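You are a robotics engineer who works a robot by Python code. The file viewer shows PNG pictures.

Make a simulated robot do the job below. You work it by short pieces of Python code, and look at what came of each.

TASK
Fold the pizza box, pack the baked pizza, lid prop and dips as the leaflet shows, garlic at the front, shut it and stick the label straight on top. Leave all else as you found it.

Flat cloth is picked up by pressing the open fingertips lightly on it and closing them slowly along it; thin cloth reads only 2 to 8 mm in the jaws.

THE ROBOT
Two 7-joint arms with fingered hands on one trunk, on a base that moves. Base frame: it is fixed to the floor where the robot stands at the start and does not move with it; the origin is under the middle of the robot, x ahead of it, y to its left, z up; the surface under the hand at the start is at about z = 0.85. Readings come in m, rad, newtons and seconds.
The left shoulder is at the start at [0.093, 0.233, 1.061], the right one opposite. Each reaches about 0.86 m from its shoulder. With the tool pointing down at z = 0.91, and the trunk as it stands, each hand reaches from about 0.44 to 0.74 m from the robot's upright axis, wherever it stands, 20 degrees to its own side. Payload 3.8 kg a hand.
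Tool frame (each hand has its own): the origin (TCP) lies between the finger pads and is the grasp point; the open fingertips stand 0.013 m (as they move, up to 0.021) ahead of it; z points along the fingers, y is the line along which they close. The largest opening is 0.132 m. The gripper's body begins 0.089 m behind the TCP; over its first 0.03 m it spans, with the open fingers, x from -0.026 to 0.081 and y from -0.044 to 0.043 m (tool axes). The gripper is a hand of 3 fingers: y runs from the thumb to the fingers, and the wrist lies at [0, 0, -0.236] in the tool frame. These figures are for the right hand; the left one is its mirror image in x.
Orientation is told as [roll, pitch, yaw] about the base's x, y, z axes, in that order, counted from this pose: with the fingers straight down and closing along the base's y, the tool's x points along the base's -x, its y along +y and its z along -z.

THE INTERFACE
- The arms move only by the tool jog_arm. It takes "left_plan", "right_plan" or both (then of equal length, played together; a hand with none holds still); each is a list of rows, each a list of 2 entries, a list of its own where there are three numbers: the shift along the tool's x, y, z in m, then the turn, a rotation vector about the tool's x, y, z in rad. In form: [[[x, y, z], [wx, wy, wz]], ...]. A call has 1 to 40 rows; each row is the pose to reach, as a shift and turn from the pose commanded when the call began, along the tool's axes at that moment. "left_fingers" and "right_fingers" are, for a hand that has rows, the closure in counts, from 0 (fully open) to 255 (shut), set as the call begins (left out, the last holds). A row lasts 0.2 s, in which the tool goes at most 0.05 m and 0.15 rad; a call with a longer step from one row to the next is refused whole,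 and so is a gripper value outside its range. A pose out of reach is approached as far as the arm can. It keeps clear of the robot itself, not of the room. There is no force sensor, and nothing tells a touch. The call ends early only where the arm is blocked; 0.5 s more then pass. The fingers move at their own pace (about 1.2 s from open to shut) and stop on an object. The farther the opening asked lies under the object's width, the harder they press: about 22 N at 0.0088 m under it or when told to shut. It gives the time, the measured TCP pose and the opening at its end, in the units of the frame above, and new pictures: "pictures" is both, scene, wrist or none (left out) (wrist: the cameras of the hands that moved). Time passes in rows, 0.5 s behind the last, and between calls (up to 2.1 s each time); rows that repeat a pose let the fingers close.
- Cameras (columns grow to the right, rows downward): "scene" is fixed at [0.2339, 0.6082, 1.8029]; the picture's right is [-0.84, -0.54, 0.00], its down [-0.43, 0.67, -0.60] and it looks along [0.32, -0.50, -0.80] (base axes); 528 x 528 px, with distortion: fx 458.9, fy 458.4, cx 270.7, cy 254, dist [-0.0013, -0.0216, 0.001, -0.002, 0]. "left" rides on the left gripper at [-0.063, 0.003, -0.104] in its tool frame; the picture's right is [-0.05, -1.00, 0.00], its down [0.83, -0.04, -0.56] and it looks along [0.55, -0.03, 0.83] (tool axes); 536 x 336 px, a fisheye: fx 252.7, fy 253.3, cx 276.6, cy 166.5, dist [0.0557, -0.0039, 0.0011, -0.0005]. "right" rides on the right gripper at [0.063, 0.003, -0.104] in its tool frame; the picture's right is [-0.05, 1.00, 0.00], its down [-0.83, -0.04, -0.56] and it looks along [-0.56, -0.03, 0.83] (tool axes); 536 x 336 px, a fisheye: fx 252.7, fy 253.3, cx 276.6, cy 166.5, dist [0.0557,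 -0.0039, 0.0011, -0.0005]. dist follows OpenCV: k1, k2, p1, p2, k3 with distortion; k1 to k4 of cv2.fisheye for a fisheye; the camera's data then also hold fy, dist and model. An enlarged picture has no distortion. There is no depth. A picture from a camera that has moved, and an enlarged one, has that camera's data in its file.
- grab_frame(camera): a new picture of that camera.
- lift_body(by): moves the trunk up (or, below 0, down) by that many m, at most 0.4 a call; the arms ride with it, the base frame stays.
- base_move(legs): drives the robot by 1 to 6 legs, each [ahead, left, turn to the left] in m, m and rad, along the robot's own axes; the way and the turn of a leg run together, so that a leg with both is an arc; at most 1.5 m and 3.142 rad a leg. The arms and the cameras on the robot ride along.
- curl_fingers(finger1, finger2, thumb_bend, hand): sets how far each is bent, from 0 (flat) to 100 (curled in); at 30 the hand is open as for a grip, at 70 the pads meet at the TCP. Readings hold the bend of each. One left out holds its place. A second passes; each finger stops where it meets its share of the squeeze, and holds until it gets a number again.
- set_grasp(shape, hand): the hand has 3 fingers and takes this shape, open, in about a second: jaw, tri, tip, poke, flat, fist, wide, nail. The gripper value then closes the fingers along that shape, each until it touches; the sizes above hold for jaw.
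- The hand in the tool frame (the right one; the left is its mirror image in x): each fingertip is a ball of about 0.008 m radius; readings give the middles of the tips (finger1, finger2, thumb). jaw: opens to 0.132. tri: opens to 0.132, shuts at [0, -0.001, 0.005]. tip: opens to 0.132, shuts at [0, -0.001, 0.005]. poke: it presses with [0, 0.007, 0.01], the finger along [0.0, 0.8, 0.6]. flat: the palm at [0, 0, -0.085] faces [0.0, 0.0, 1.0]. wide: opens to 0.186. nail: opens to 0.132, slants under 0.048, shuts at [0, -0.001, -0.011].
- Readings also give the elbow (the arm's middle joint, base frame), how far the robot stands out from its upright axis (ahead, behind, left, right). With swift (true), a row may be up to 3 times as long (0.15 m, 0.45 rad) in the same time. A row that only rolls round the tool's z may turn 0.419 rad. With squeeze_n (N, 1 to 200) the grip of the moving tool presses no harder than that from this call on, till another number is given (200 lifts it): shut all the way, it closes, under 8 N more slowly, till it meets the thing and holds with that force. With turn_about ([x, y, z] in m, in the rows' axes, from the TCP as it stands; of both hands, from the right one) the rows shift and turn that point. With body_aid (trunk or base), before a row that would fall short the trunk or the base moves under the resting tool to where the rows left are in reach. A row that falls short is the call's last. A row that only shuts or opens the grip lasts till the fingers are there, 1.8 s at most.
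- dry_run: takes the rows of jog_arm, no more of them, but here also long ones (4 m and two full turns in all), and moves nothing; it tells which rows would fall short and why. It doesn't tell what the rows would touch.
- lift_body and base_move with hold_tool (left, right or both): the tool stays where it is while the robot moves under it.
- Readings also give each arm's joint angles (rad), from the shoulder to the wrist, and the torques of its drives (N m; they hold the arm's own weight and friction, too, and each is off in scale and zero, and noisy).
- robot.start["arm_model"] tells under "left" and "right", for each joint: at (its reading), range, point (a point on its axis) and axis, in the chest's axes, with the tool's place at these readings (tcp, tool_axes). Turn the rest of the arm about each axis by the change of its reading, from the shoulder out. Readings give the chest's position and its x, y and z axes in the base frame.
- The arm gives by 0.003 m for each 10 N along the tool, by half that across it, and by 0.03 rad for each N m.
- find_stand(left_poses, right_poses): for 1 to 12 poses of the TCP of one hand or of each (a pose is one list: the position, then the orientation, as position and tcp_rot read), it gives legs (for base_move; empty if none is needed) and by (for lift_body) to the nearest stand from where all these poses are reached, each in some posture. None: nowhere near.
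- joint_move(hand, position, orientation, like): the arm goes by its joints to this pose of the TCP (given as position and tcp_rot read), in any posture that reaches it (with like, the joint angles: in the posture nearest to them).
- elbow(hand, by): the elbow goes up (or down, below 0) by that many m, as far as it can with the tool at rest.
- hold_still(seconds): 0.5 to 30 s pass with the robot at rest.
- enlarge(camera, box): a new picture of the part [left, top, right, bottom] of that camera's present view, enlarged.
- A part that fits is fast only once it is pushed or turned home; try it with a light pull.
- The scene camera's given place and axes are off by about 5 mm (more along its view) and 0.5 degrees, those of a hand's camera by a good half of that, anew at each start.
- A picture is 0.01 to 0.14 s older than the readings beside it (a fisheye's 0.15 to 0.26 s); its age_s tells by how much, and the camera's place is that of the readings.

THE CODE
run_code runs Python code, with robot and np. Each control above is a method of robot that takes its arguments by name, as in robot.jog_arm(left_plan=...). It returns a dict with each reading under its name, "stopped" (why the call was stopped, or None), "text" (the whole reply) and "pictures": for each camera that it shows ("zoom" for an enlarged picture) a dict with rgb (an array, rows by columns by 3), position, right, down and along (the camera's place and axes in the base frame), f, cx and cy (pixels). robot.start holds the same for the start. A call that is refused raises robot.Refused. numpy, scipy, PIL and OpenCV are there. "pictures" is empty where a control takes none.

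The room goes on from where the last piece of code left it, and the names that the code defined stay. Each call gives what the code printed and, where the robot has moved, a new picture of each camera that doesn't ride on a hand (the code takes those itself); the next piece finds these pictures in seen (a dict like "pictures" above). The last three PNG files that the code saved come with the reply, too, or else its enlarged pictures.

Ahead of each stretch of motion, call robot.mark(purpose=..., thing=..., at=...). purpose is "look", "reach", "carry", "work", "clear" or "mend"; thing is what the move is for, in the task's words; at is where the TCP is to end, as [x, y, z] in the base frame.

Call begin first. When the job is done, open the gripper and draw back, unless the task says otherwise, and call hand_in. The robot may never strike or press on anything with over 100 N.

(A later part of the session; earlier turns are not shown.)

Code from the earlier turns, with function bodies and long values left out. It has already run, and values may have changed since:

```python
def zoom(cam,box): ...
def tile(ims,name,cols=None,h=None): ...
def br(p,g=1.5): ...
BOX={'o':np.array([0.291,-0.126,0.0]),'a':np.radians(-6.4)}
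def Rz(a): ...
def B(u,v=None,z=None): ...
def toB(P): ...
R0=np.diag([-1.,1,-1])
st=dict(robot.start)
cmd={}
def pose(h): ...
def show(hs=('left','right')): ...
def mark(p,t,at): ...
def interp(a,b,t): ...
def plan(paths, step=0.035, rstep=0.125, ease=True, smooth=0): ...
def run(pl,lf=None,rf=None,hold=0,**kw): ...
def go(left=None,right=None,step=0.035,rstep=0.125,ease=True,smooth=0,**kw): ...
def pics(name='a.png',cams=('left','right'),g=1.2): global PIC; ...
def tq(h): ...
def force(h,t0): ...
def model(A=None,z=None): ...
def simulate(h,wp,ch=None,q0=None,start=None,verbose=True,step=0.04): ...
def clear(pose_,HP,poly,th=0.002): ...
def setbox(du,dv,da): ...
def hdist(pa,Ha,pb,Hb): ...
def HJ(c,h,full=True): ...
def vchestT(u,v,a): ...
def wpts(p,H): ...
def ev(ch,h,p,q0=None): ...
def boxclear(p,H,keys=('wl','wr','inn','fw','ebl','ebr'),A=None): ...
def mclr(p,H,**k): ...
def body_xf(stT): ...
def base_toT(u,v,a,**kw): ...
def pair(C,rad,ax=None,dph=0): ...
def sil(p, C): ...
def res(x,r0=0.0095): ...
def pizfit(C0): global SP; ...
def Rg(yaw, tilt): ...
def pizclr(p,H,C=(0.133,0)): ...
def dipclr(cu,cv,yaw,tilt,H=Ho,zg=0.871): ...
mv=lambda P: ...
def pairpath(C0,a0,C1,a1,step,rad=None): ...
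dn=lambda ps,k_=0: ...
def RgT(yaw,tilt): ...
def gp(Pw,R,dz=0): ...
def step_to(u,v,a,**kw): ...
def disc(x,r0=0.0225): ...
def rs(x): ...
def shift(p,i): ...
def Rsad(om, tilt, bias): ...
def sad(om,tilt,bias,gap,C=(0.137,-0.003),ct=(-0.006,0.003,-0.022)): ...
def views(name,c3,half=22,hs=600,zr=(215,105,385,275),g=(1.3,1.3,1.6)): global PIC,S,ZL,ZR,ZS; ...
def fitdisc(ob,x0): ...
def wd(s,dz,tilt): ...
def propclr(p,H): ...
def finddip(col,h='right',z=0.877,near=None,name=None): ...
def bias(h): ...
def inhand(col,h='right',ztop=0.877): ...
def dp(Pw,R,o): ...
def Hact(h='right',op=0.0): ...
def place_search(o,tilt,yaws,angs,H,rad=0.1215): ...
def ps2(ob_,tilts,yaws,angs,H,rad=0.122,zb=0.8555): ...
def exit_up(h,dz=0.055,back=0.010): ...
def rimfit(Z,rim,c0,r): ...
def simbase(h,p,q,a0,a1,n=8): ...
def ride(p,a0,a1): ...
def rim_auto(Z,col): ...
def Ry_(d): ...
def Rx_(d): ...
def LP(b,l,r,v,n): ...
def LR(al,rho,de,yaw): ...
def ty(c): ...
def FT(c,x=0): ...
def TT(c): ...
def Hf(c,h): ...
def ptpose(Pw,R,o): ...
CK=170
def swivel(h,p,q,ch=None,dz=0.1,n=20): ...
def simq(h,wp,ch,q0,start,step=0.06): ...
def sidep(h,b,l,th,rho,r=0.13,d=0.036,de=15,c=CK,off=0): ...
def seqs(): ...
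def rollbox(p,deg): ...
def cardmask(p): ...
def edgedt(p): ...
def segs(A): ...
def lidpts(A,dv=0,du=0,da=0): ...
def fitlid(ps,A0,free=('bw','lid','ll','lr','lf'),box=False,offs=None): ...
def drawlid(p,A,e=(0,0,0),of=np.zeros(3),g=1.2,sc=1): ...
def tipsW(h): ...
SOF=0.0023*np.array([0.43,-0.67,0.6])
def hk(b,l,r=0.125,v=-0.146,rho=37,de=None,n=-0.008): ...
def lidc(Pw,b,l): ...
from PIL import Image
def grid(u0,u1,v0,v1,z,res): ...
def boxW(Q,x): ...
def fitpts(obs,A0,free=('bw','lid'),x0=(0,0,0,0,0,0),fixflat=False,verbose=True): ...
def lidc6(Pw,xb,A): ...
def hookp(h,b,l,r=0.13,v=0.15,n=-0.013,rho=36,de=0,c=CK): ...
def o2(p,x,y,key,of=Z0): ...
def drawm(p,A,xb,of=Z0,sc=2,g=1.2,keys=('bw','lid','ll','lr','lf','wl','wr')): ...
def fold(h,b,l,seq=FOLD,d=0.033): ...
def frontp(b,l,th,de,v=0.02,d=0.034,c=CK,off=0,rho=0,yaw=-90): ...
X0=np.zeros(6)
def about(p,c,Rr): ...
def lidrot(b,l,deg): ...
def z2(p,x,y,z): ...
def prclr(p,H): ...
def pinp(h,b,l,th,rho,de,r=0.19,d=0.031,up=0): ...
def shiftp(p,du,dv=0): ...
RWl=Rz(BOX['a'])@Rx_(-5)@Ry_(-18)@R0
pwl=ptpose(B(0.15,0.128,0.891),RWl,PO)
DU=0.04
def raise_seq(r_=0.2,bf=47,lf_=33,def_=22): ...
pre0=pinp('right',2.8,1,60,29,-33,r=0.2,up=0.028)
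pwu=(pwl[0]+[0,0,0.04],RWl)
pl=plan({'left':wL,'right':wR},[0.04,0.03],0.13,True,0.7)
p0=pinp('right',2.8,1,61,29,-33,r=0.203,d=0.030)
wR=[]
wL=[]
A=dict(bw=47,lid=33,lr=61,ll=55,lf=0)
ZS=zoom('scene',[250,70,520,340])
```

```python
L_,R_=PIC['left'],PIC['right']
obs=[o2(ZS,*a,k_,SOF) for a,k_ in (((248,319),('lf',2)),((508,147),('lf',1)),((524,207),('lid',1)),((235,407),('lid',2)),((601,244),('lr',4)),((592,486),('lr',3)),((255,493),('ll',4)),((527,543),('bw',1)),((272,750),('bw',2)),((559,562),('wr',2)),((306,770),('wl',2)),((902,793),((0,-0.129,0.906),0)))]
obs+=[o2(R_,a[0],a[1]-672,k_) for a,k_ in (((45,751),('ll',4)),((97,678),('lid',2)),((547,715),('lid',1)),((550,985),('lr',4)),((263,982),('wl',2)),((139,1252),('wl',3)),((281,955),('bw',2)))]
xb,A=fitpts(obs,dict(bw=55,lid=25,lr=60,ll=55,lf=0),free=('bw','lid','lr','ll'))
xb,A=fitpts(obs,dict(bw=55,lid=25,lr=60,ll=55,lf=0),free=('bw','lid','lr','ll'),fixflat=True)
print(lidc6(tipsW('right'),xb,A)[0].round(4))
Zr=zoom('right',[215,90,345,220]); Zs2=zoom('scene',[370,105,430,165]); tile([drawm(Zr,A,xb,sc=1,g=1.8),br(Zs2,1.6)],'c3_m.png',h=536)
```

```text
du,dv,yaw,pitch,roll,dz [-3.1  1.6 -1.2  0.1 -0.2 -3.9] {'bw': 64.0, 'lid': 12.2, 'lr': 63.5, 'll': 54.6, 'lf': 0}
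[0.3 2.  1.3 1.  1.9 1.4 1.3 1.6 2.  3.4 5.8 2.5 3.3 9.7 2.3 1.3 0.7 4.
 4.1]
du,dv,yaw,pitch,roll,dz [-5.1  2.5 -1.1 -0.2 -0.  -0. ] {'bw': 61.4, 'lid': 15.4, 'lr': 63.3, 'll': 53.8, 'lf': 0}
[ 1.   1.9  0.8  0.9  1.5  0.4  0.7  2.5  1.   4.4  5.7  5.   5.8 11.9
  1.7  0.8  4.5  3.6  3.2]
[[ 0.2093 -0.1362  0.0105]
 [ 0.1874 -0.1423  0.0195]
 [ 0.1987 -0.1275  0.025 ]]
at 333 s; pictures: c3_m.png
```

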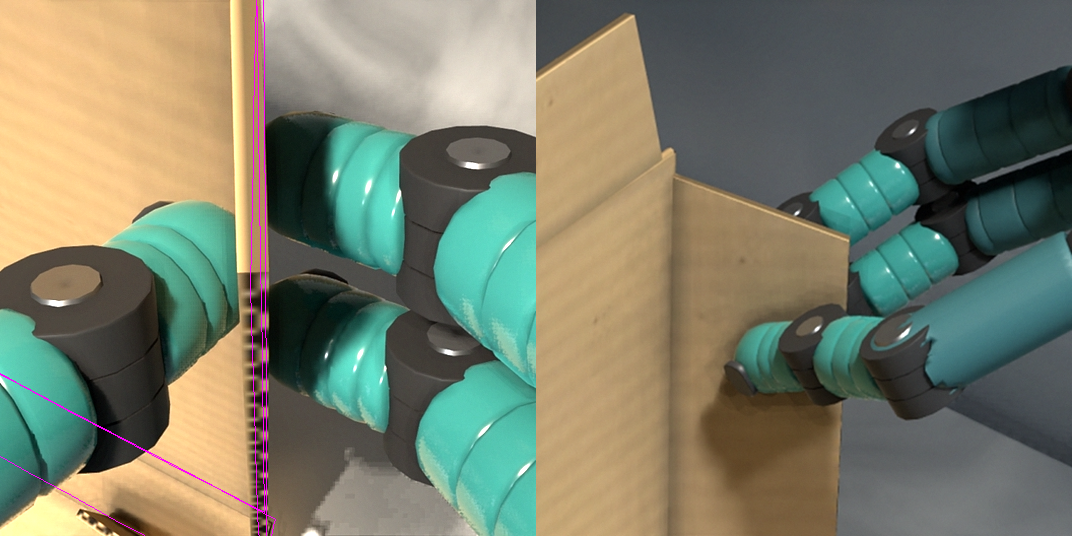

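```python
setbox(-0.0042,0.002,np.radians(-1.1)); b,l=62.5,14
print(lidc(tipsW('right'),b,l).round(4))
kw=dict(v=0.025,rho=0)
f_pre=frontp(b,l,0,40,d=0.068,off=-0.035,**kw); f_top=frontp(b,l,0,40,d=0.066,off=0.005,**kw); f_in=frontp(b,l,0,36,d=0.035,off=0.005,**kw)
Lu=(cmd['left'][0]+[0,0,0.035],cmd['left'][1]); mid=(B(0.22,0.08,1.10),interp(Lu,f_pre,0.6)[1])
FS=[(-8,25),(5,15),(20,7),(35,-2),(48,-8),(70,-14),(95,-18),(128,-18)]
fs=[frontp(b,l,th,de,d=0.033,**kw) for th,de in FS]
simulate('left',[Lu,mid,f_pre,f_top,f_in]+fs)
print([hdist(a,Hf(CK,'left'),cmd['right'],Hf(250,'right'))[0] for a in [mid,f_pre,f_top,f_in]+fs])
Mm=model(dict(bw=b,lid=l,ll=55,lr=62,lf=0),0.8515)
pl=plan({'left':[Lu,mid,f_pre]},[0.02,0.045,0.04],0.14,True,0.7)
print([round(min(clear(a,Hf(CK,'left'),Mm[k]) for k in('lid','ll','lf')),3) for a in pl['left']])
```

```text
box T [-0.1243  0.054   0.    ] angle rel table -0.124
[[ 0.2081 -0.1354  0.0104]
 [ 0.1861 -0.1416  0.0194]
 [ 0.1975 -0.1268  0.025 ]]
   0 [ 2.22  1.   -1.25  2.22 -1.58  1.55  0.24] elbT [0.04 0.48 1.15] wrT [-0.03  0.19  1.15] e 0.0 0.0
   1 [ 2.54  0.78 -1.22  1.69 -1.53  1.81 -0.99] elbT [0.01 0.4  1.23] wrT [-0.01  0.11  1.31] e 0.0 0.0
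   2 [ 2.7   0.53 -1.28  1.02 -1.67  1.73 -2.05] elbT [-0.02  0.32  1.26] wrT [0.05 0.06 1.4 ] e 0.0 0.0
   3 [ 2.67  0.47 -1.3   0.86 -1.7   1.67 -2.16] elbT [-0.02  0.3   1.25] wrT [0.09 0.05 1.38] e 0.0 0.0
   4 [ 2.61  0.56 -1.32  1.14 -1.76  1.62 -1.98] elbT [-0.    0.33  1.24] wrT [0.07 0.06 1.34] e 0.0 0.0
   5 [ 2.59  0.63 -1.36  1.39 -1.93  1.56 -1.8 ] elbT [0.01 0.35 1.24] wrT [0.04 0.06 1.3 ] e 0.0 0.0
   6 [ 2.58  0.66 -1.41  1.56 -2.1   1.55 -1.65] elbT [0.01 0.36 1.23] wrT [0.01 0.06 1.27] e 0.0 0.0
   7 [ 2.58  0.67 -1.46  1.68 -2.25  1.57 -1.54] elbT [0.01 0.36 1.23] wrT [-0.01  0.06  1.24] e 0.0 0.0
   8 [ 2.57  0.67 -1.52  1.78 -2.42  1.61 -1.42] elbT [0.01 0.36 1.23] wrT [-0.02  0.07  1.2 ] e 0.0 0.0
   9 [ 2.56  0.66 -1.57  1.84 -2.54  1.66 -1.34] elbT [0.01 0.36 1.22] wrT [-0.03  0.07  1.17] e 0.0 0.0
   10 [ 2.55  0.64 -1.62  1.89 -2.66  1.72 -1.27] elbT [0.02 0.35 1.22] wrT [-0.04  0.07  1.14] e 0.0 0.0
   11 [ 2.53  0.61 -1.67  1.93 -2.75  1.78 -1.21] elbT [0.02 0.35 1.21] wrT [-0.04  0.07  1.11] e 0.0 0.0
   12 [ 2.5   0.59 -1.69  1.94 -2.77  1.81 -1.18] elbT [0.02 0.34 1.2 ] wrT [-0.05  0.07  1.09] e 0.0 0.0
left min vT 0.053 err 0.0 margin 0.09 elb zmin 1.15
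[np.float64(0.133), np.float64(0.0996), np.float64(0.0861), np.float64(0.0789), np.float64(0.0705), np.float64(0.0683), np.float64(0.0632), np.float64(0.0584), np.float64(0.0573), np.float64(0.0598), np.float64(0.0637), np.float64(0.0661)]
[0.075, 0.078, 0.078, 0.072, 0.066, 0.062, 0.061, 0.062, 0.065, 0.062, 0.06, 0.047, 0.034, 0.023, 0.024]
at 333 s; pictures: none, as the robot has not moved
```

```python
mark('clear','tray wall',Lu[0])
go(left=[cmd['left']],lf=200,squeeze_n=200)
mark('reach','lid front flap',f_in[0])
run(pl,lf=CK); show(); pics('c3_n.png'); A=dict(bw=b,lid=l,lr=62,ll=55,lf=0)
tile([drawm(PIC['left'],A,X0),drawm(PIC['right'],A,X0)],'c3_n.png',cols=1,h=672)
ZS=zoom('scene',[250,70,520,340]); Image.fromarray(drawm(ZS,A,X0,SOF,g=1.4)).save('c3_o.png')
```

```text
left tcp [0.3155 0.0244 1.2053] err mm [ 3.7 -0.6 -0.4] rot [0.008 0.003 0.   ] w 0.0433 elb [0.07 0.27 1.26] q [ 2.68  0.52 -1.26  1.   -1.69  1.74 -2.06]
   tips [[0.3433, 0.0122, 1.219], [0.3428, 0.0362, 1.2186], [0.2931, 0.0245, 1.1839]] tool [[-0.0121, 0.0305, 0.0053], [0.0119, 0.0298, 0.0054], [0.0, -0.0308, 0.004]] bend [57.0, 57.0, 57.0]
right tcp [ 0.3133 -0.1334  1.0999] err mm [-0.8  1.4  0.8] rot [ 0.001  0.    -0.001] w 0.0 elb [-0.07 -0.41  1.19] q [ 2.45  1.61 -1.54  1.84 -1.28  0.91 -1.28]
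   tips [[0.328, -0.135, 1.1052], [0.3123, -0.1404, 1.0866], [0.3114, -0.1264, 1.0982]] tool [[0.0123, 0.0082, 0.0051], [-0.0126, 0.0067, 0.005], [-0.0006, -0.0069, 0.0028]] bend [70.0, 70.0, 71.0]
at 338 s; pictures: scene, c3_n.png, c3_o.png
```

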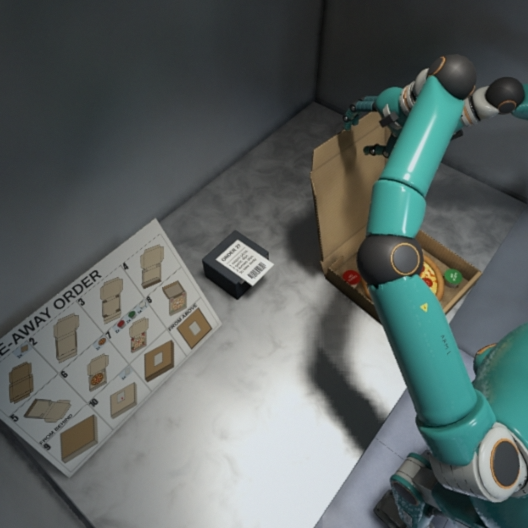

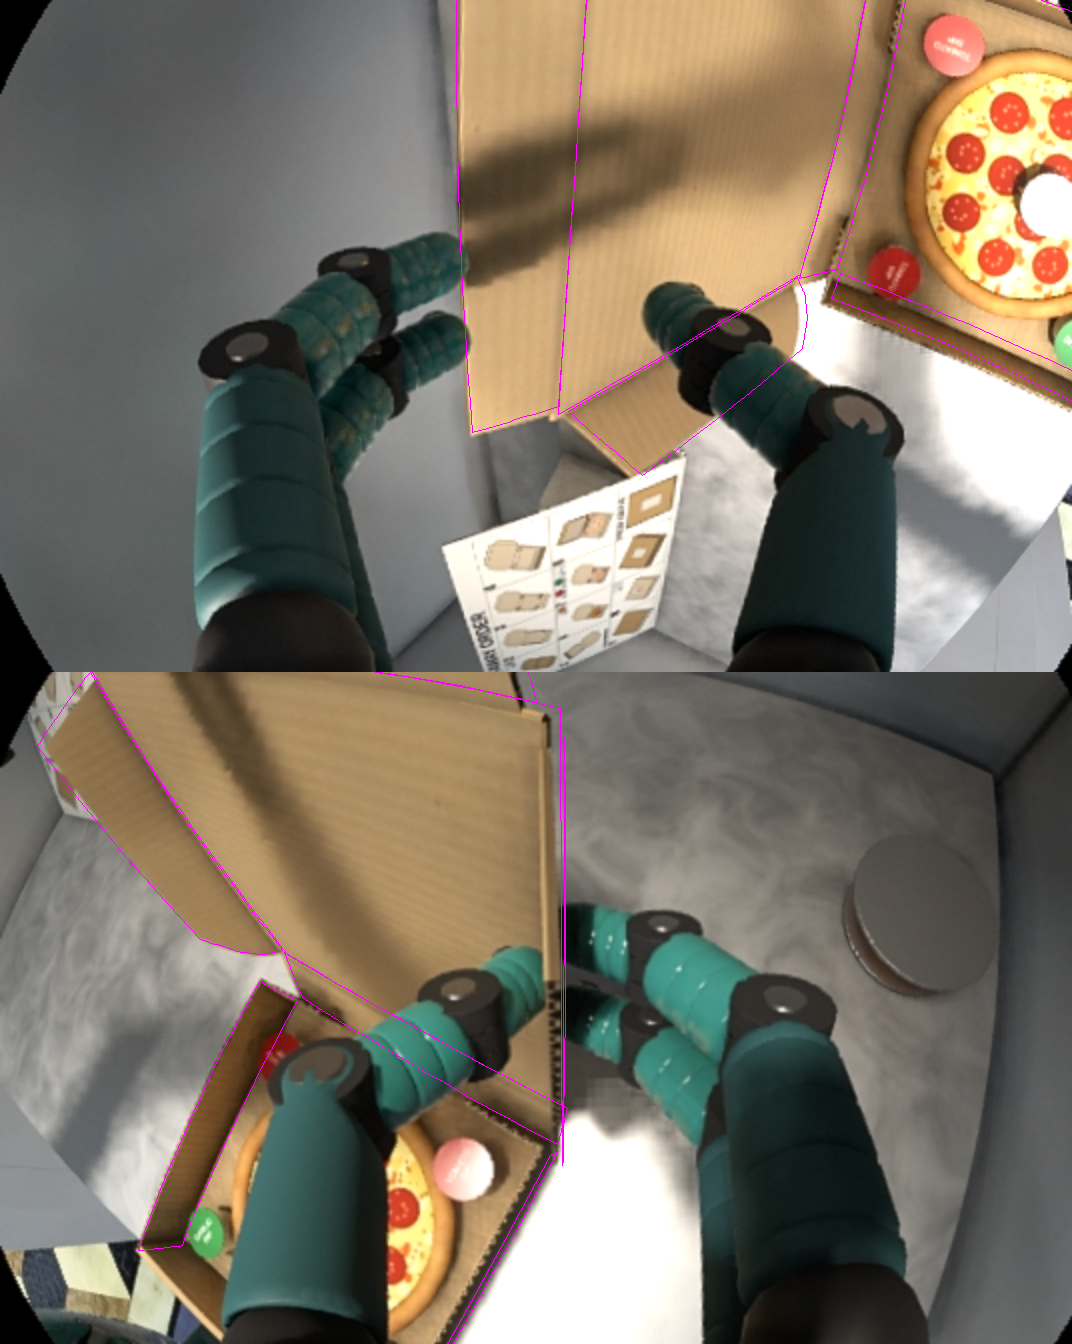

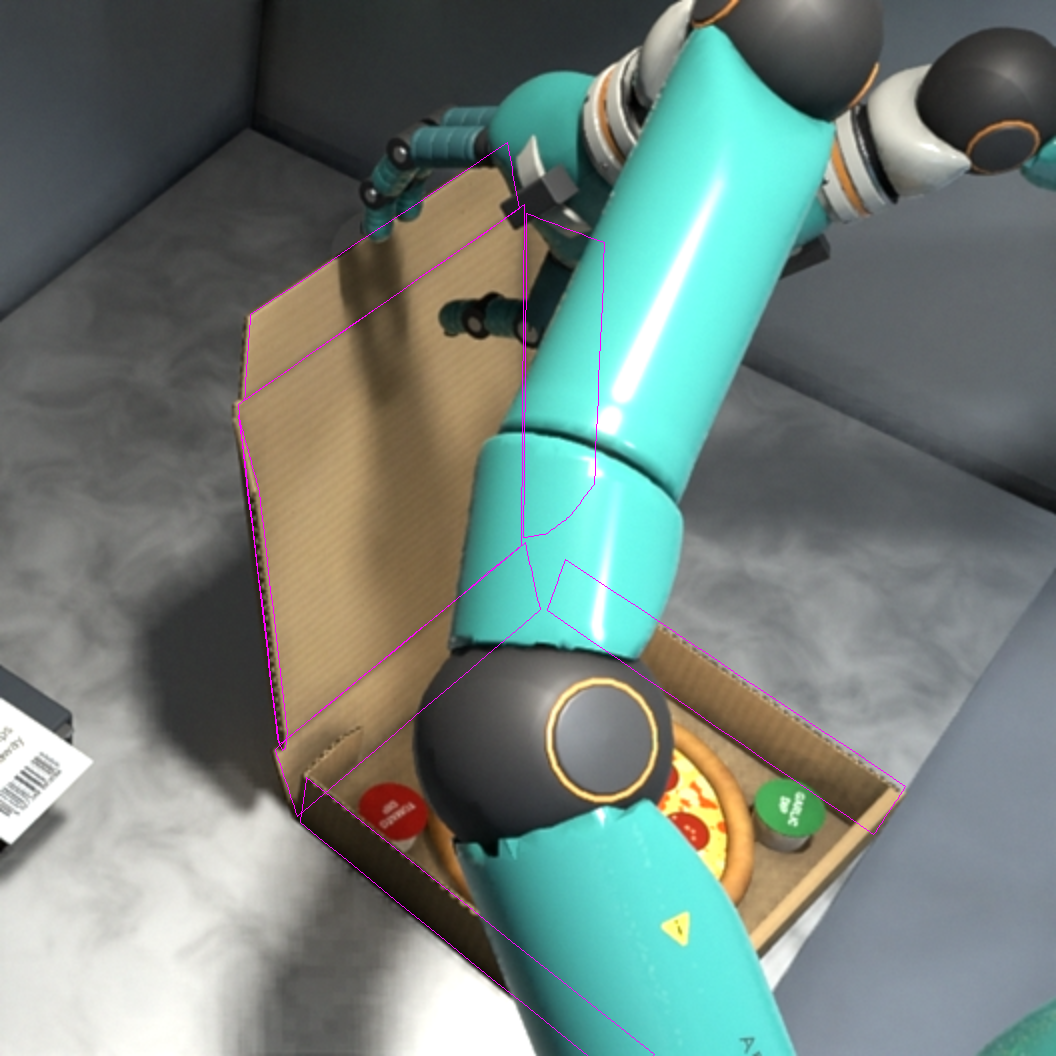

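```python
FS=[(-8,25),(5,15),(20,7),(35,-2),(48,-8)]
fs=[frontp(b,l,th,de,d=0.034,**kw) for th,de in FS]
wL=[f_top,f_in]+fs
mark('work','lid front flap',fs[-1][0])
go(left=wL,right=[cmd['right']]*len(wL),step=[0.025,0.02]+[0.012]*5,rstep=0.11,rf=255,squeeze_n=200)
show(); pics('c3_p.png'); A=dict(bw=b,lid=l,lr=62,ll=55,lf=55)
tile([drawm(PIC['left'],A,X0),drawm(PIC['right'],A,X0)],'c3_p.png',cols=1,h=672)
print(lidc(tipsW('left'),b,l).round(4)); tL0=tq('left')
```

```text
left tcp [0.3294 0.0228 1.1514] err mm [ 0.9 -2.2 -0.1] rot [0.004 0.003 0.003] w 0.0435 elb [0.1  0.32 1.23] q [ 2.57  0.65 -1.59  1.83 -2.53  1.64 -1.33]
   tips [[0.3377, 0.0107, 1.1812], [0.3377, 0.0347, 1.1805], [0.3302, 0.0235, 1.1205]] tool [[-0.0121, 0.0305, 0.0053], [0.0119, 0.0298, 0.0054], [0.0006, -0.0307, 0.0039]] bend [57.0, 57.0, 57.0]
right tcp [ 0.3114 -0.1338  1.0997] err mm [-2.8  1.1  0.6] rot [-0.     0.001 -0.   ] w 0.0 elb [-0.07 -0.41  1.18] q [ 2.45  1.62 -1.54  1.85 -1.28  0.91 -1.28]
   tips [[0.3243, -0.1343, 1.1054], [0.3103, -0.1408, 1.0864], [0.3094, -0.1268, 1.098]] tool [[0.0119, 0.0064, 0.0042], [-0.0126, 0.0067, 0.005], [-0.0006, -0.0069, 0.0028]] bend [70.0, 70.0, 71.0]
[[0.2847 0.0107 0.0176]
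 [0.284  0.0347 0.0175]
 [0.2239 0.0235 0.0108]]
at 341 s; pictures: scene, c3_p.png
```

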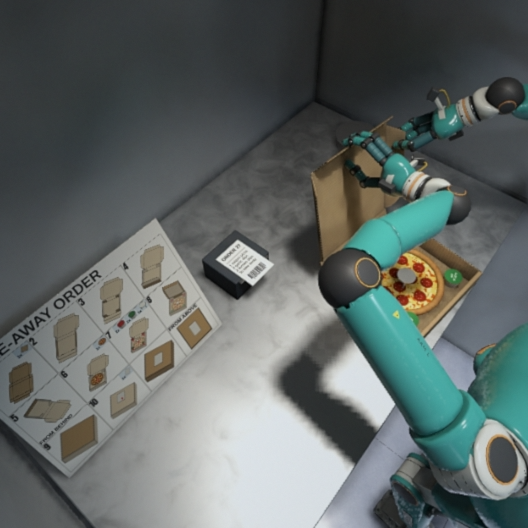

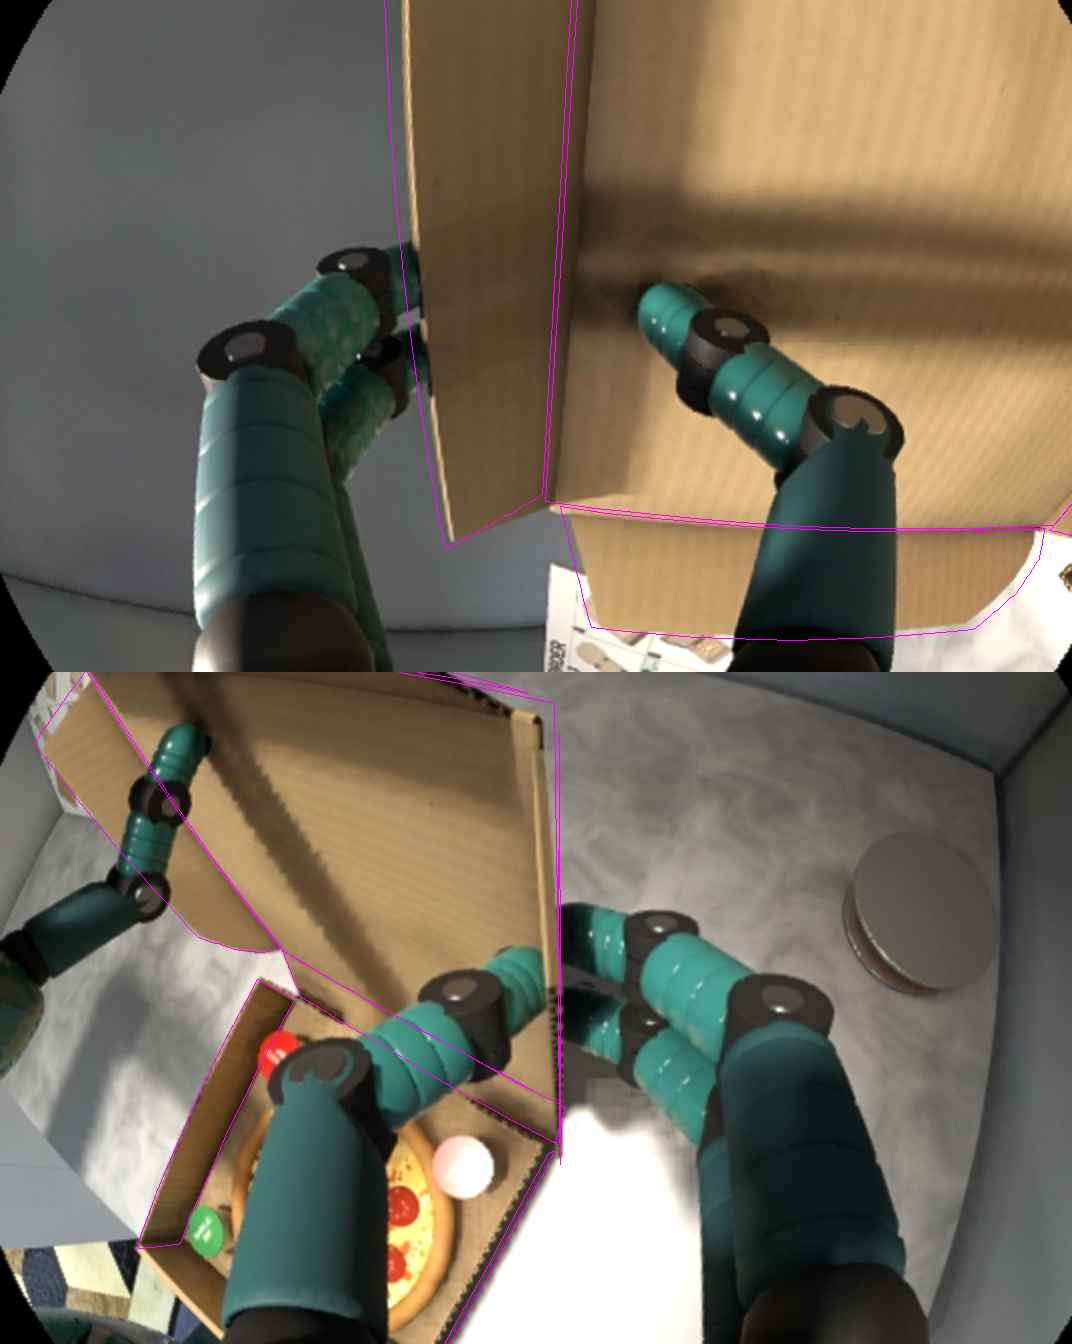

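```python
fs=[frontp(b,l,th,de,d=0.034,**kw) for th,de in [(70,-13),(95,-15),(128,-14)]]
go(left=fs,step=0.009,rstep=0.10)
show(); pics('c3_q.png'); A=dict(bw=b,lid=l,lr=62,ll=55,lf=115)
tile([drawm(PIC['left'],A,X0),drawm(PIC['right'],A,X0)],'c3_q.png',cols=1,h=672)
print(lidc(tipsW('left'),b,l).round(4),force('left',tL0))
```

```text
left tcp [0.31   0.0261 1.1143] err mm [1.9 1.1 2.3] rot [-0.005 -0.012  0.004] w 0.0445 elb [0.1  0.3  1.22] q [ 2.59  0.59 -1.74  1.94 -2.64  1.75 -1.12]
   tips [[0.3147, 0.0141, 1.1449], [0.3147, 0.0381, 1.1442], [0.3151, 0.0262, 1.0819]] tool [[-0.0121, 0.0305, 0.0053], [0.0119, 0.0298, 0.0054], [0.0001, -0.0325, 0.0044]] bend [57.0, 56.0, 57.0]
right tcp [ 0.3129 -0.1329  1.0991] err mm [-1.2  1.9  0. ] rot [-0.     0.001 -0.   ] w 0.0 elb [-0.07 -0.41  1.18] q [ 2.46  1.61 -1.53  1.84 -1.28  0.92 -1.28]
   tips [[0.3259, -0.1334, 1.1048], [0.3118, -0.1399, 1.0858], [0.3109, -0.1259, 1.0974]] tool [[0.0119, 0.0064, 0.0042], [-0.0126, 0.0067, 0.005], [-0.0006, -0.0069, 0.0028]] bend [71.0, 70.0, 71.0]
[[0.244  0.0141 0.0316]
 [0.2433 0.0381 0.0314]
 [0.1828 0.0262 0.0165]] [-0.7 -0.7  2.2]
at 343 s; pictures: scene, c3_q.png
```

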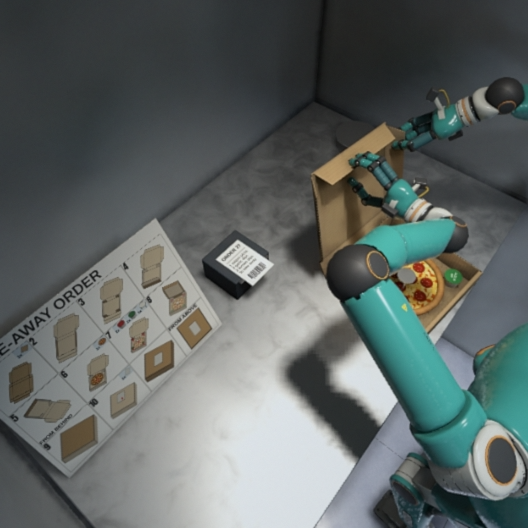

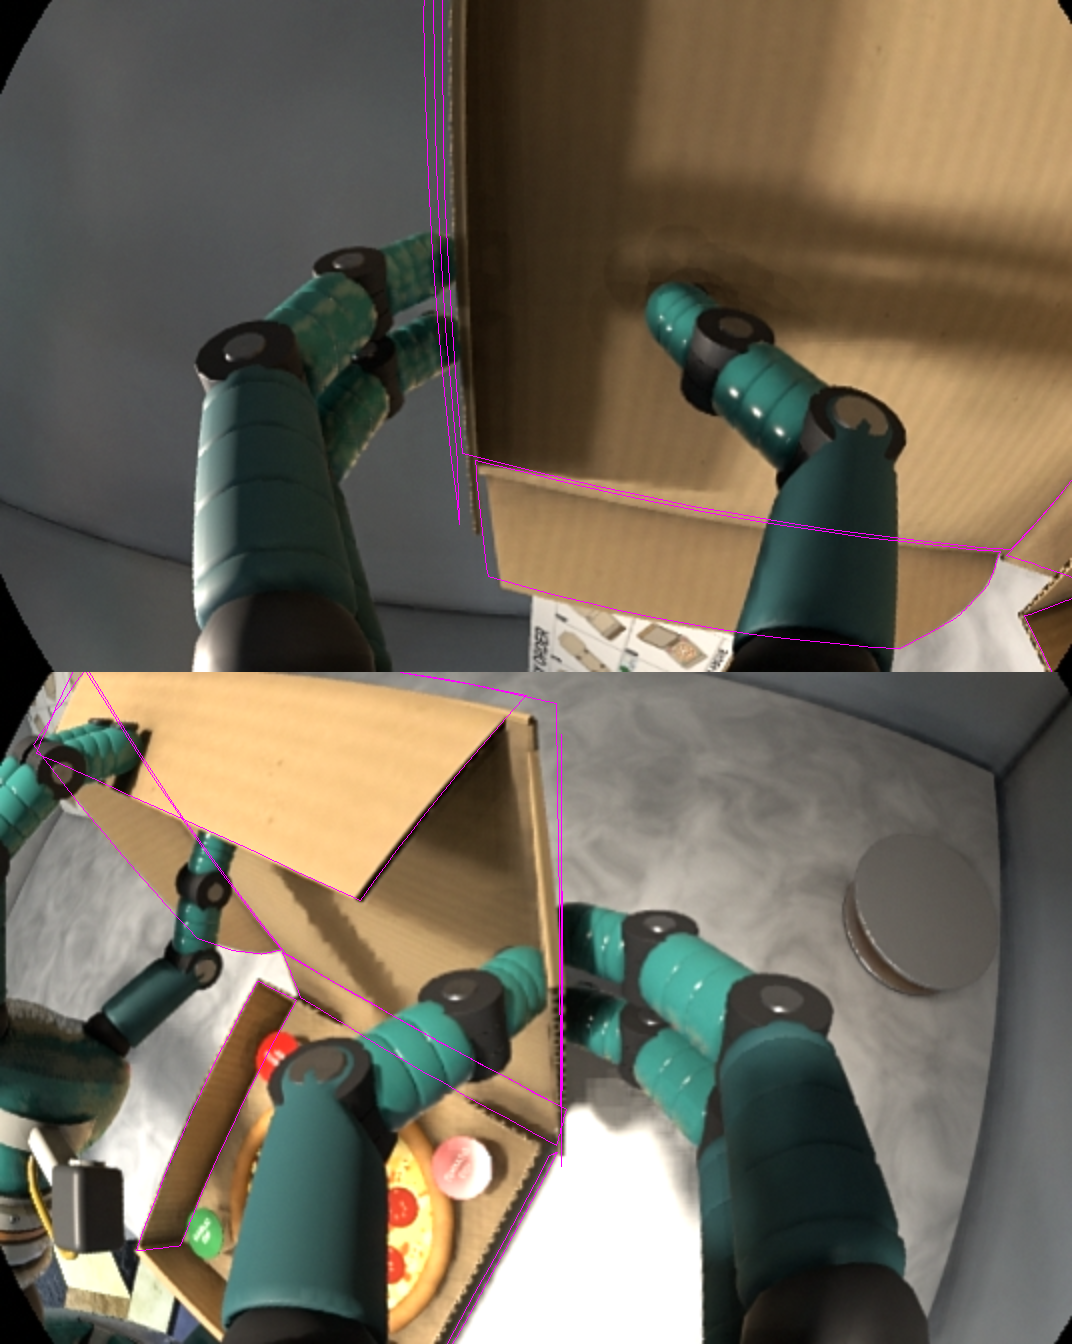

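```python
def Rout(h,roll,pitch,yaw):
    s=1 if h=='left' else -1
    return Rz(BOX['a'])@Ry_(-pitch)@Rx_(-s*roll)@Rz(np.radians(yaw))@R0
OFF={'left':np.array([-0.012,0.008,0.005]),'right':np.array([-0.012,0.008,0.005])}
YAW={'left':-90,'right':90}; ROLL={'left':46,'right':24}
def outp(h,b,l,v,n,pitch,r=0.2,roll=None):
    s=1 if h=='left' else -1
    return ptpose(LP(b,l,r,s*v,n),Rout(h,ROLL[h] if roll is None else roll,pitch,YAW[h]),OFF[h])
def vn(th,d,k=0.0095): t=np.radians(th); return 0.122+d*np.cos(t)+k*np.sin(t),d*np.sin(t)-k*np.cos(t)
def allclr(p,h,A,c=255,keys=('lid','ll','lr','lf','wl','wr','fw','bw'),skip=()):
    M=model(A,0.8515); H=Hf(c,h); H=np.delete(H,list(skip),0); return {k:round(clear(p,H,M[k],0.0015),4) for k in keys if clear(p,H,M[k],0.0015)<0.02}
PATH=[(62.5,14,48),(68,22,46),(78,32,42),(87,43,36),(89,56,30),(89,67,26),(89,76,22)]
for h in('left','right'):
    print(h,toB(wpts(outp(h,62.5,14,0.13,0.025,45),np.array([[0.012,.008,.005],[-0.012,.008,.005],[0,-.009,.004]]))).round(3).tolist())
    for b_,l_,pi in PATH: print(b_,l_,allclr(outp(h,b_,l_,*vn(95,0.024),pi),h,dict(bw=b_,lid=l_,ll=95,lr=95,lf=59),skip=(16,17)))
for v_ in (0.116,0.12,0.124): print('corner',v_,allclr(outp('left',62.5,14,v_,-0.0095,48),'left',dict(bw=62.5,lid=14,ll=55,lr=62,lf=59)))
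print('R face',allclr(outp('right',62.5,14,*vn(60,0.028),48),'right',dict(bw=62.5,lid=14,ll=55,lr=60,lf=59),skip=(16,)))
```

```text
left [[0.323, 0.147, 1.088], [0.311, 0.13, 1.101], [0.304, 0.139, 1.083]]
62.5 14 {'lid': 0.0169, 'll': 0.0037}
68 22 {'lid': 0.0183, 'll': 0.0036}
78 32 {'lid': 0.0167, 'll': 0.0033}
87 43 {'lid': 0.0134, 'll': 0.0031}
89 56 {'lid': 0.0118, 'll': 0.003}
89 67 {'lid': 0.0115, 'll': 0.003}
89 76 {'lid': 0.0116, 'll': 0.003, 'wl': 0.0083}
right [[0.318, -0.152, 1.094], [0.311, -0.13, 1.101], [0.326, -0.141, 1.11]]
62.5 14 {'lid': 0.0141, 'lr': 0.0019}
68 22 {'lid': 0.0126, 'lr': 0.0019}
78 32 {'lid': 0.0116, 'lr': 0.0018}
87 43 {'lid': 0.012, 'lr': 0.0016}
89 56 {'lid': 0.0127, 'lr': 0.0014}
89 67 {'lid': 0.0135, 'lr': 0.0012}
89 76 {'lid': 0.0143, 'lr': 0.001, 'wr': 0.0198}
corner 0.116 {'lid': -0.0047, 'll': -0.0045}
corner 0.12 {'lid': -0.0029, 'll': -0.0028}
corner 0.124 {'lid': -0.0011, 'll': -0.0012}
R face {'lr': -0.0058}
at 343 s; pictures: none, as the robot has not moved
```

```python
for ro in (46,55,62):
    for pi in (48,65,77):
        print(ro,pi,[allclr(outp('left',62.5,14,v_,-0.0095,pi,roll=ro),'left',dict(bw=62.5,lid=14,ll=55,lr=62,lf=59)).get('ll') for v_ in (0.116,0.12,0.124)])
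for ro in (24,32,38):
    for pi in (35,48): print('R',ro,pi,allclr(outp('right',62.5,14,*vn(60,0.028),pi,roll=ro),'right',dict(bw=62.5,lid=14,ll=55,lr=60,lf=59),skip=(16,)))
ROLL={'left':50,'right':28}
Rc=[outp('right',62.5,14,0.16,0.02,48)]+[outp('right',b_,l_,*vn(95,0.024),pi) for b_,l_,pi in PATH]
Rb=Rz(BOX['a'])@Ry_(-20)@Rz(np.pi)@R0; Rc+=[(B(0.2,-0.1,1.0),interp(Rc[-1],(B(0,0,0),Rb),0.5)[1]),(B(0.28,0.0,0.895),Rb)]
Lc=[outp('left',62.5,14,0.12,-0.0095,60,roll=55)]+[outp('left',b_,l_,*vn(95,0.024),pi) for b_,l_,pi in PATH]
Rf=Rz(BOX['a'])@Ry_(-40)@Rz(-np.pi/2)@R0; Lc+=[(B(0.0,0.1,1.02),Rf),(B(0.02,0.02,0.96),Rf),(B(0.02,0.02,0.92),Rf)]
Sn=(-0.393,0.186,-0.167); qR=np.array(st['right_joint angles']); qL=np.array(st['left_joint angles'])
for S in [(-0.53,0.17,-0.1),(-0.56,0.17,-0.1),(-0.56,0.2,-0.05),(-0.58,0.15,0.0),(-0.55,0.22,-0.2),(-0.58,0.2,-0.15)]:
    ch=vchestT(*S); q1=simbase('right',cmd['right'],qR,Sn,S,4) ; qa,ra=simq('right',Rc,ch,q1,cmd['right']); qb,rb=simq('left',Lc,ch,np.array([2.2,1.1,-1.3,1.5,-1.6,0.8,-1.8]),Lc[0]); print(S,ra,rb,qa.round(1),qb.round(1))
```

```text
46 48 [-0.0045, -0.0028, -0.0012]
46 65 [-0.0075, -0.0048, -0.0021]
46 77 [-0.0089, -0.0059, -0.0028]
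55 48 [-0.0029, -0.0018, -0.0006]
55 65 [-0.0057, -0.0036, -0.0015]
55 77 [-0.0071, -0.0046, -0.002]
62 48 [-0.0026, -0.0012, -0.0006]
62 65 [-0.0043, -0.0026, -0.001]
62 77 [-0.0057, -0.0037, -0.0015]
R 24 35 {'lr': -0.0058}
R 24 48 {'lr': -0.0058}
R 32 35 {'lr': -0.0037}
R 32 48 {'lr': -0.0036}
R 38 35 {'lr': -0.0023}
R 38 48 {'lr': -0.0021}
right hold: q [ 2.37  1.32 -1.53  1.32 -1.21  0.92 -1.5 ] elbT [-0.26 -0.29  1.18] min v -0.333 e 0.0 margin 0.53
(-0.53, 0.17, -0.1) (-0.373, 0.0, 0.31, 1.18) (0.346, 0.014, 0.0, 1.18) [ 2.4  0.7 -1.8  1.2 -1.4  1.1 -0.6] [ 2.2  0.5 -1.2  2.1 -2.1  1.9 -1.2]
right hold: q [ 2.35  1.21 -1.51  1.14 -1.17  0.94 -1.6 ] elbT [-0.27 -0.27  1.18] min v -0.33 e 0.0 margin 0.54
(-0.56, 0.17, -0.1) (-0.365, 0.0, 0.34, 0.96) (0.358, 0.019, 0.0, 1.06) [ 2.3  0.7 -1.8  1.  -1.3  1.2 -0.8] [ 2.1  0.5 -1.2  2.1 -2.1  1.9 -1.3]
right hold: q [ 2.33  1.33 -1.51  1.15 -1.14  0.96 -1.66] elbT [-0.27 -0.26  1.17] min v -0.325 e 0.0 margin 0.54
(-0.56, 0.2, -0.05) (-0.343, 0.0, 0.38, 1.08) (0.365, 0.02, 0.0, 0.96) [ 2.3  0.8 -1.8  1.1 -1.3  1.1 -0.8] [ 2.1  0.4 -1.2  1.9 -2.2  1.9 -1.3]
right hold: q [ 2.35  1.31 -1.54  1.18 -1.21  0.94 -1.54] elbT [-0.27 -0.29  1.18] min v -0.334 e 0.0 margin 0.53
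(-0.58, 0.15, 0.0) (-0.379, 0.0, 0.35, 0.97) (0.368, 0.028, 0.0, 0.93) [ 2.3  0.7 -1.8  1.  -1.3  1.2 -0.7] [ 2.   0.5 -1.1  2.  -2.2  1.9 -1.5]
right hold: q [ 2.32  1.09 -1.46  0.95 -1.08  1.   -1.79] elbT [-0.28 -0.22  1.17] min v -0.32 e 0.0 margin 0.55
(-0.55, 0.22, -0.2) (-0.322, 0.0, 0.4, 0.86) (0.349, 0.011, 0.0, 1.17) [ 2.3  0.6 -1.8  0.9 -1.3  1.2 -0.9] [ 2.2  0.5 -1.3  2.  -2.1  1.9 -1.2]
right hold: q [ 2.31  1.05 -1.46  0.85 -1.09  1.01 -1.8 ] elbT [-0.28 -0.22  1.17] min v -0.322 e 0.0 margin 0.55
(-0.58, 0.2, -0.15) (-0.333, 0.0, 0.42, 0.67) (0.363, 0.02, 0.0, 0.99) [ 2.3  0.5 -1.8  0.7 -1.2  1.2 -1. ] [ 2.1  0.5 -1.2  2.  -2.2  1.9 -1.3]
at 343 s; pictures: none, as the robot has not moved
```

```python
S=(-0.555,0.215,-0.17); ch=vchestT(*S)
for ro in (50,58):
    for pi in (20,30,40): print(ro,pi,[allclr(outp('left',62.5,14,v_,-0.0095,pi,roll=ro),'left',dict(bw=62.5,lid=14,ll=55,lr=62,lf=59)).get('ll') for v_ in (0.116,0.12,0.124)])
simulate('left',Lc,ch,np.array([2.2,1.1,-1.3,1.5,-1.6,0.8,-1.8]),Lc[0])
```

```text
50 20 [-0.0086, -0.0053, -0.0021]
50 30 [-0.0068, -0.0036, -0.0007]
50 40 [-0.005, -0.0017, -0.0006]
58 20 [-0.0092, -0.006, -0.0028]
58 30 [-0.007, -0.0042, -0.001]
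58 40 [-0.0049, -0.0018, -0.0006]
   0 [ 1.81  0.85 -0.65  1.16 -1.57  0.79 -3.  ] elbT [-0.11  0.5   1.03] wrT [0.11 0.33 1.15] e 0.013 0.136
   1 [ 1.88  0.87 -0.65  1.09 -1.45  1.03 -2.98] elbT [-0.11  0.5   1.06] wrT [0.11 0.35 1.19] e 0.0 0.0
   2 [ 1.81  0.99 -0.64  1.38 -1.48  1.02 -2.76] elbT [-0.12  0.54  1.05] wrT [0.06 0.36 1.2 ] e 0.0 0.0
   3 [ 1.71  1.13 -0.62  1.73 -1.5   0.99 -2.48] elbT [-0.14  0.59  1.05] wrT [-0.01  0.36  1.19] e 0.0 0.0
   4 [ 1.6   1.24 -0.61  1.98 -1.51  0.95 -2.28] elbT [-0.16  0.62  1.04] wrT [-0.06  0.37  1.16] e 0.0 0.0
   5 [ 1.51  1.27 -0.62  2.09 -1.51  0.91 -2.19] elbT [-0.18  0.64  1.03] wrT [-0.08  0.37  1.12] e 0.0 0.0
   6 [ 1.44  1.28 -0.64  2.13 -1.52  0.88 -2.16] elbT [-0.18  0.64  1.01] wrT [-0.08  0.37  1.09] e 0.0 0.0
   7 [ 1.39  1.27 -0.67  2.13 -1.52  0.86 -2.16] elbT [-0.19  0.65  1.  ] wrT [-0.08  0.37  1.07] e 0.0 0.0
   8 [ 2.26  0.74 -1.05  2.19 -1.82  1.98 -1.26] elbT [-0.12  0.43  1.15] wrT [-0.26  0.17  1.2 ] e 0.0 0.0
   9 [ 2.23  0.51 -1.21  1.98 -2.01  1.89 -1.25] elbT [-0.12  0.36  1.12] wrT [-0.25  0.09  1.14] e 0.0 0.0
   10 [ 2.17  0.49 -1.28  2.   -2.08  1.86 -1.21] elbT [-0.11  0.35  1.1 ] wrT [-0.25  0.09  1.1 ] e 0.0 0.0
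left min vT 0.09 err 0.0136 margin 0.0 elb zmin 1.0
at 343 s; pictures: none, as the robot has not moved
```

```python
ROLL={'left':41,'right':30}
Lc=[outp('left',b,l,0.185,0.012,46)]+[outp('left',b_,l_,*vn(95,0.024),pi) for b_,l_,pi in PATH]
w1=frontp(b,l,85,-8,d=0.036,**kw); w2=frontp(b,l,62,0,d=0.05,off=0.004,**kw); w3=(w2[0]+LP(b,l,-0.005,0.04,0.035)-LP(b,l,0,0,0),interp(w2,Lc[0],0.25)[1])
w4=(Lc[0][0]+LP(b,l,0.03,-0.01,0.055)-LP(b,l,0,0,0),interp(w2,Lc[0],0.8)[1])
pl=plan({'left':[w1,w2,w3,w4,Lc[0]]},[0.014,0.018,0.035,0.04,0.03],0.14,True,0.4)
A=dict(bw=b,lid=l,ll=55,lr=62,lf=59)
for i,a in enumerate(pl['left']): print(i,allclr(a,'left',A,c=CK if i<6 else 255),allclr(a,'left',A,c=CK) if i>=6 else '')
q=simulate('left',[w1,w2,w3,w4,Lc[0]]); q=simbase('left',Lc[0],q,Sn,S); print(simq('left',Lc[1:],vchestT(*S),q,Lc[0]))
```

```text
0 {'lid': 0.0128, 'lf': 0.0161} 
1 {'lid': 0.0171, 'lf': 0.0056} 
2 {'lf': -0.0061} 
3 {'lf': -0.0025} 
4 {'lf': 0.0087} 
5 {'lf': 0.016} 
6 {} {'lf': 0.0188}
7 {'ll': 0.0149} {}
8 {} {}
9 {} {}
10 {} {}
11 {} {}
   0 [ 2.63  0.65 -1.65  1.9  -2.48  1.67 -1.24] elbT [0.   0.35 1.24] wrT [-0.05  0.07  1.16] e 0.0 0.0
   1 [ 2.67  0.68 -1.56  1.82 -2.29  1.61 -1.38] elbT [-0.01  0.36  1.25] wrT [-0.04  0.07  1.22] e 0.0 0.0
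   2 [ 2.65  0.94 -1.44  2.05 -2.16  1.48 -1.42] elbT [-0.01  0.45  1.25] wrT [-0.06  0.15  1.25] e 0.0 0.0
   3 [ 2.4   1.56 -1.33  2.13 -1.63  0.86 -2.02] elbT [-0.07  0.63  1.18] wrT [0.03 0.35 1.25] e 0.0 0.0
   4 [ 2.22  1.53 -1.32  1.91 -1.31  0.71 -2.46] elbT [-0.05  0.63  1.16] wrT [0.11 0.38 1.21] e 0.0 0.0
left min vT 0.069 err 0.0 margin 0.3 elb zmin 1.16
left hold: q [ 2.15  1.08 -1.25  1.1  -1.09  0.86 -2.98] elbT [-0.13  0.54  1.13] min v 0.54 e 0.0 margin 0.02
(array([ 2.12476753,  1.41910303, -1.50807337,  2.17346945, -1.47989551,
        0.61686885, -1.98650789]), (0.524, 0.0, 0.19, 1.2))
at 343 s; pictures: none, as the robot has not moved
```

```python
YAW['left']=-78
Lc=[outp('left',b,l,0.178,0.012,44)]+[outp('left',b_,l_,*vn(95,0.024),pi-2) for b_,l_,pi in PATH]
for (b_,l_,pi),p in zip(PATH,Lc[1:]): print(allclr(p,'left',dict(bw=b_,lid=l_,ll=95,lr=95,lf=59),skip=(16,)),end='')
w4=(Lc[0][0]+LP(b,l,0.025,-0.003,0.055)-LP(b,l,0,0,0),interp(w2,Lc[0],0.8)[1])
q=simq('left',[w1,w2,w3,w4,Lc[0]],None,st['left_joint angles'],cmd['left'])[0]; print(); q=simbase('left',Lc[0],q,Sn,S)
mark('clear','lid front flap',w2[0])
go(left=[w1,w2],step=0.016,rstep=0.12,ease=False)
mark('reach','lid side flaps',Lc[0][0])
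go(left=[w3,w4,Lc[0]],step=[0.035,0.04,0.03],rstep=0.14,smooth=0.4,lf=255,ease=False)
R_before=pose('right')
r=base_toT(*S,hold_tool='both'); print(r['stopped'],((pose('right')[0]-R_before[0])*1000).round(1))
show(); pics('c3_r.png')
tile([drawm(PIC['left'],A,X0),drawm(PIC['right'],A,X0)],'c3_r.png',cols=1,h=672)
ZS=zoom('scene',[250,70,520,340]); Image.fromarray(drawm(ZS,A,X0,SOF,g=1.4)).save('c3_s.png')
```

```text
{'lid': 0.019, 'll': 0.0012}{'lid': 0.0184, 'll': 0.0012}{'lid': 0.0168, 'll': 0.0011}{'lid': 0.0139, 'll': 0.001}{'lid': 0.0127, 'll': 0.001}{'lid': 0.0124, 'll': 0.001}{'lid': 0.0126, 'll': 0.001, 'wl': 0.01}
left hold: q [ 2.16  1.06 -1.23  1.08 -1.11  0.9  -2.74] elbT [-0.13  0.53  1.13] min v 0.532 e 0.0 margin 0.26
base [-0.448  0.11   0.   ] -0.045
baseT [-0.555  0.218  0.   ] -0.168
None [ 2.4  0.7 -0.9]
left tcp [0.3188 0.1895 1.0878] err mm [0. 0. 0.] rot [0. 0. 0.] w 0.0 elb [-0.06  0.47  1.13] q [ 2.15  1.06 -1.22  1.09 -1.13  0.9  -2.73]
   tips [[0.3186, 0.178, 1.0939], [0.326, 0.1973, 1.0802], [0.3183, 0.1871, 1.0855]] tool [[-0.0123, 0.0015, 0.004], [0.0125, 0.0025, 0.0028], [-0.0005, -0.0022, 0.0025]] bend [73.0, 73.0, 71.0]
right tcp [ 0.3144 -0.1326  1.0988] err mm [0. 0. 0.] rot [0. 0. 0.] w 0.0 elb [-0.11 -0.3   1.17] q [ 2.31  1.14 -1.44  1.   -1.12  1.   -1.74]
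   tips [[0.3273, -0.1332, 1.1045], [0.3133, -0.1397, 1.0855], [0.3124, -0.1256, 1.0971]] tool [[0.0119, 0.0064, 0.0042], [-0.0126, 0.0067, 0.005], [-0.0006, -0.0069, 0.0028]] bend [70.0, 71.0, 71.0]
at 350 s; pictures: scene, c3_r.png, c3_s.png
```

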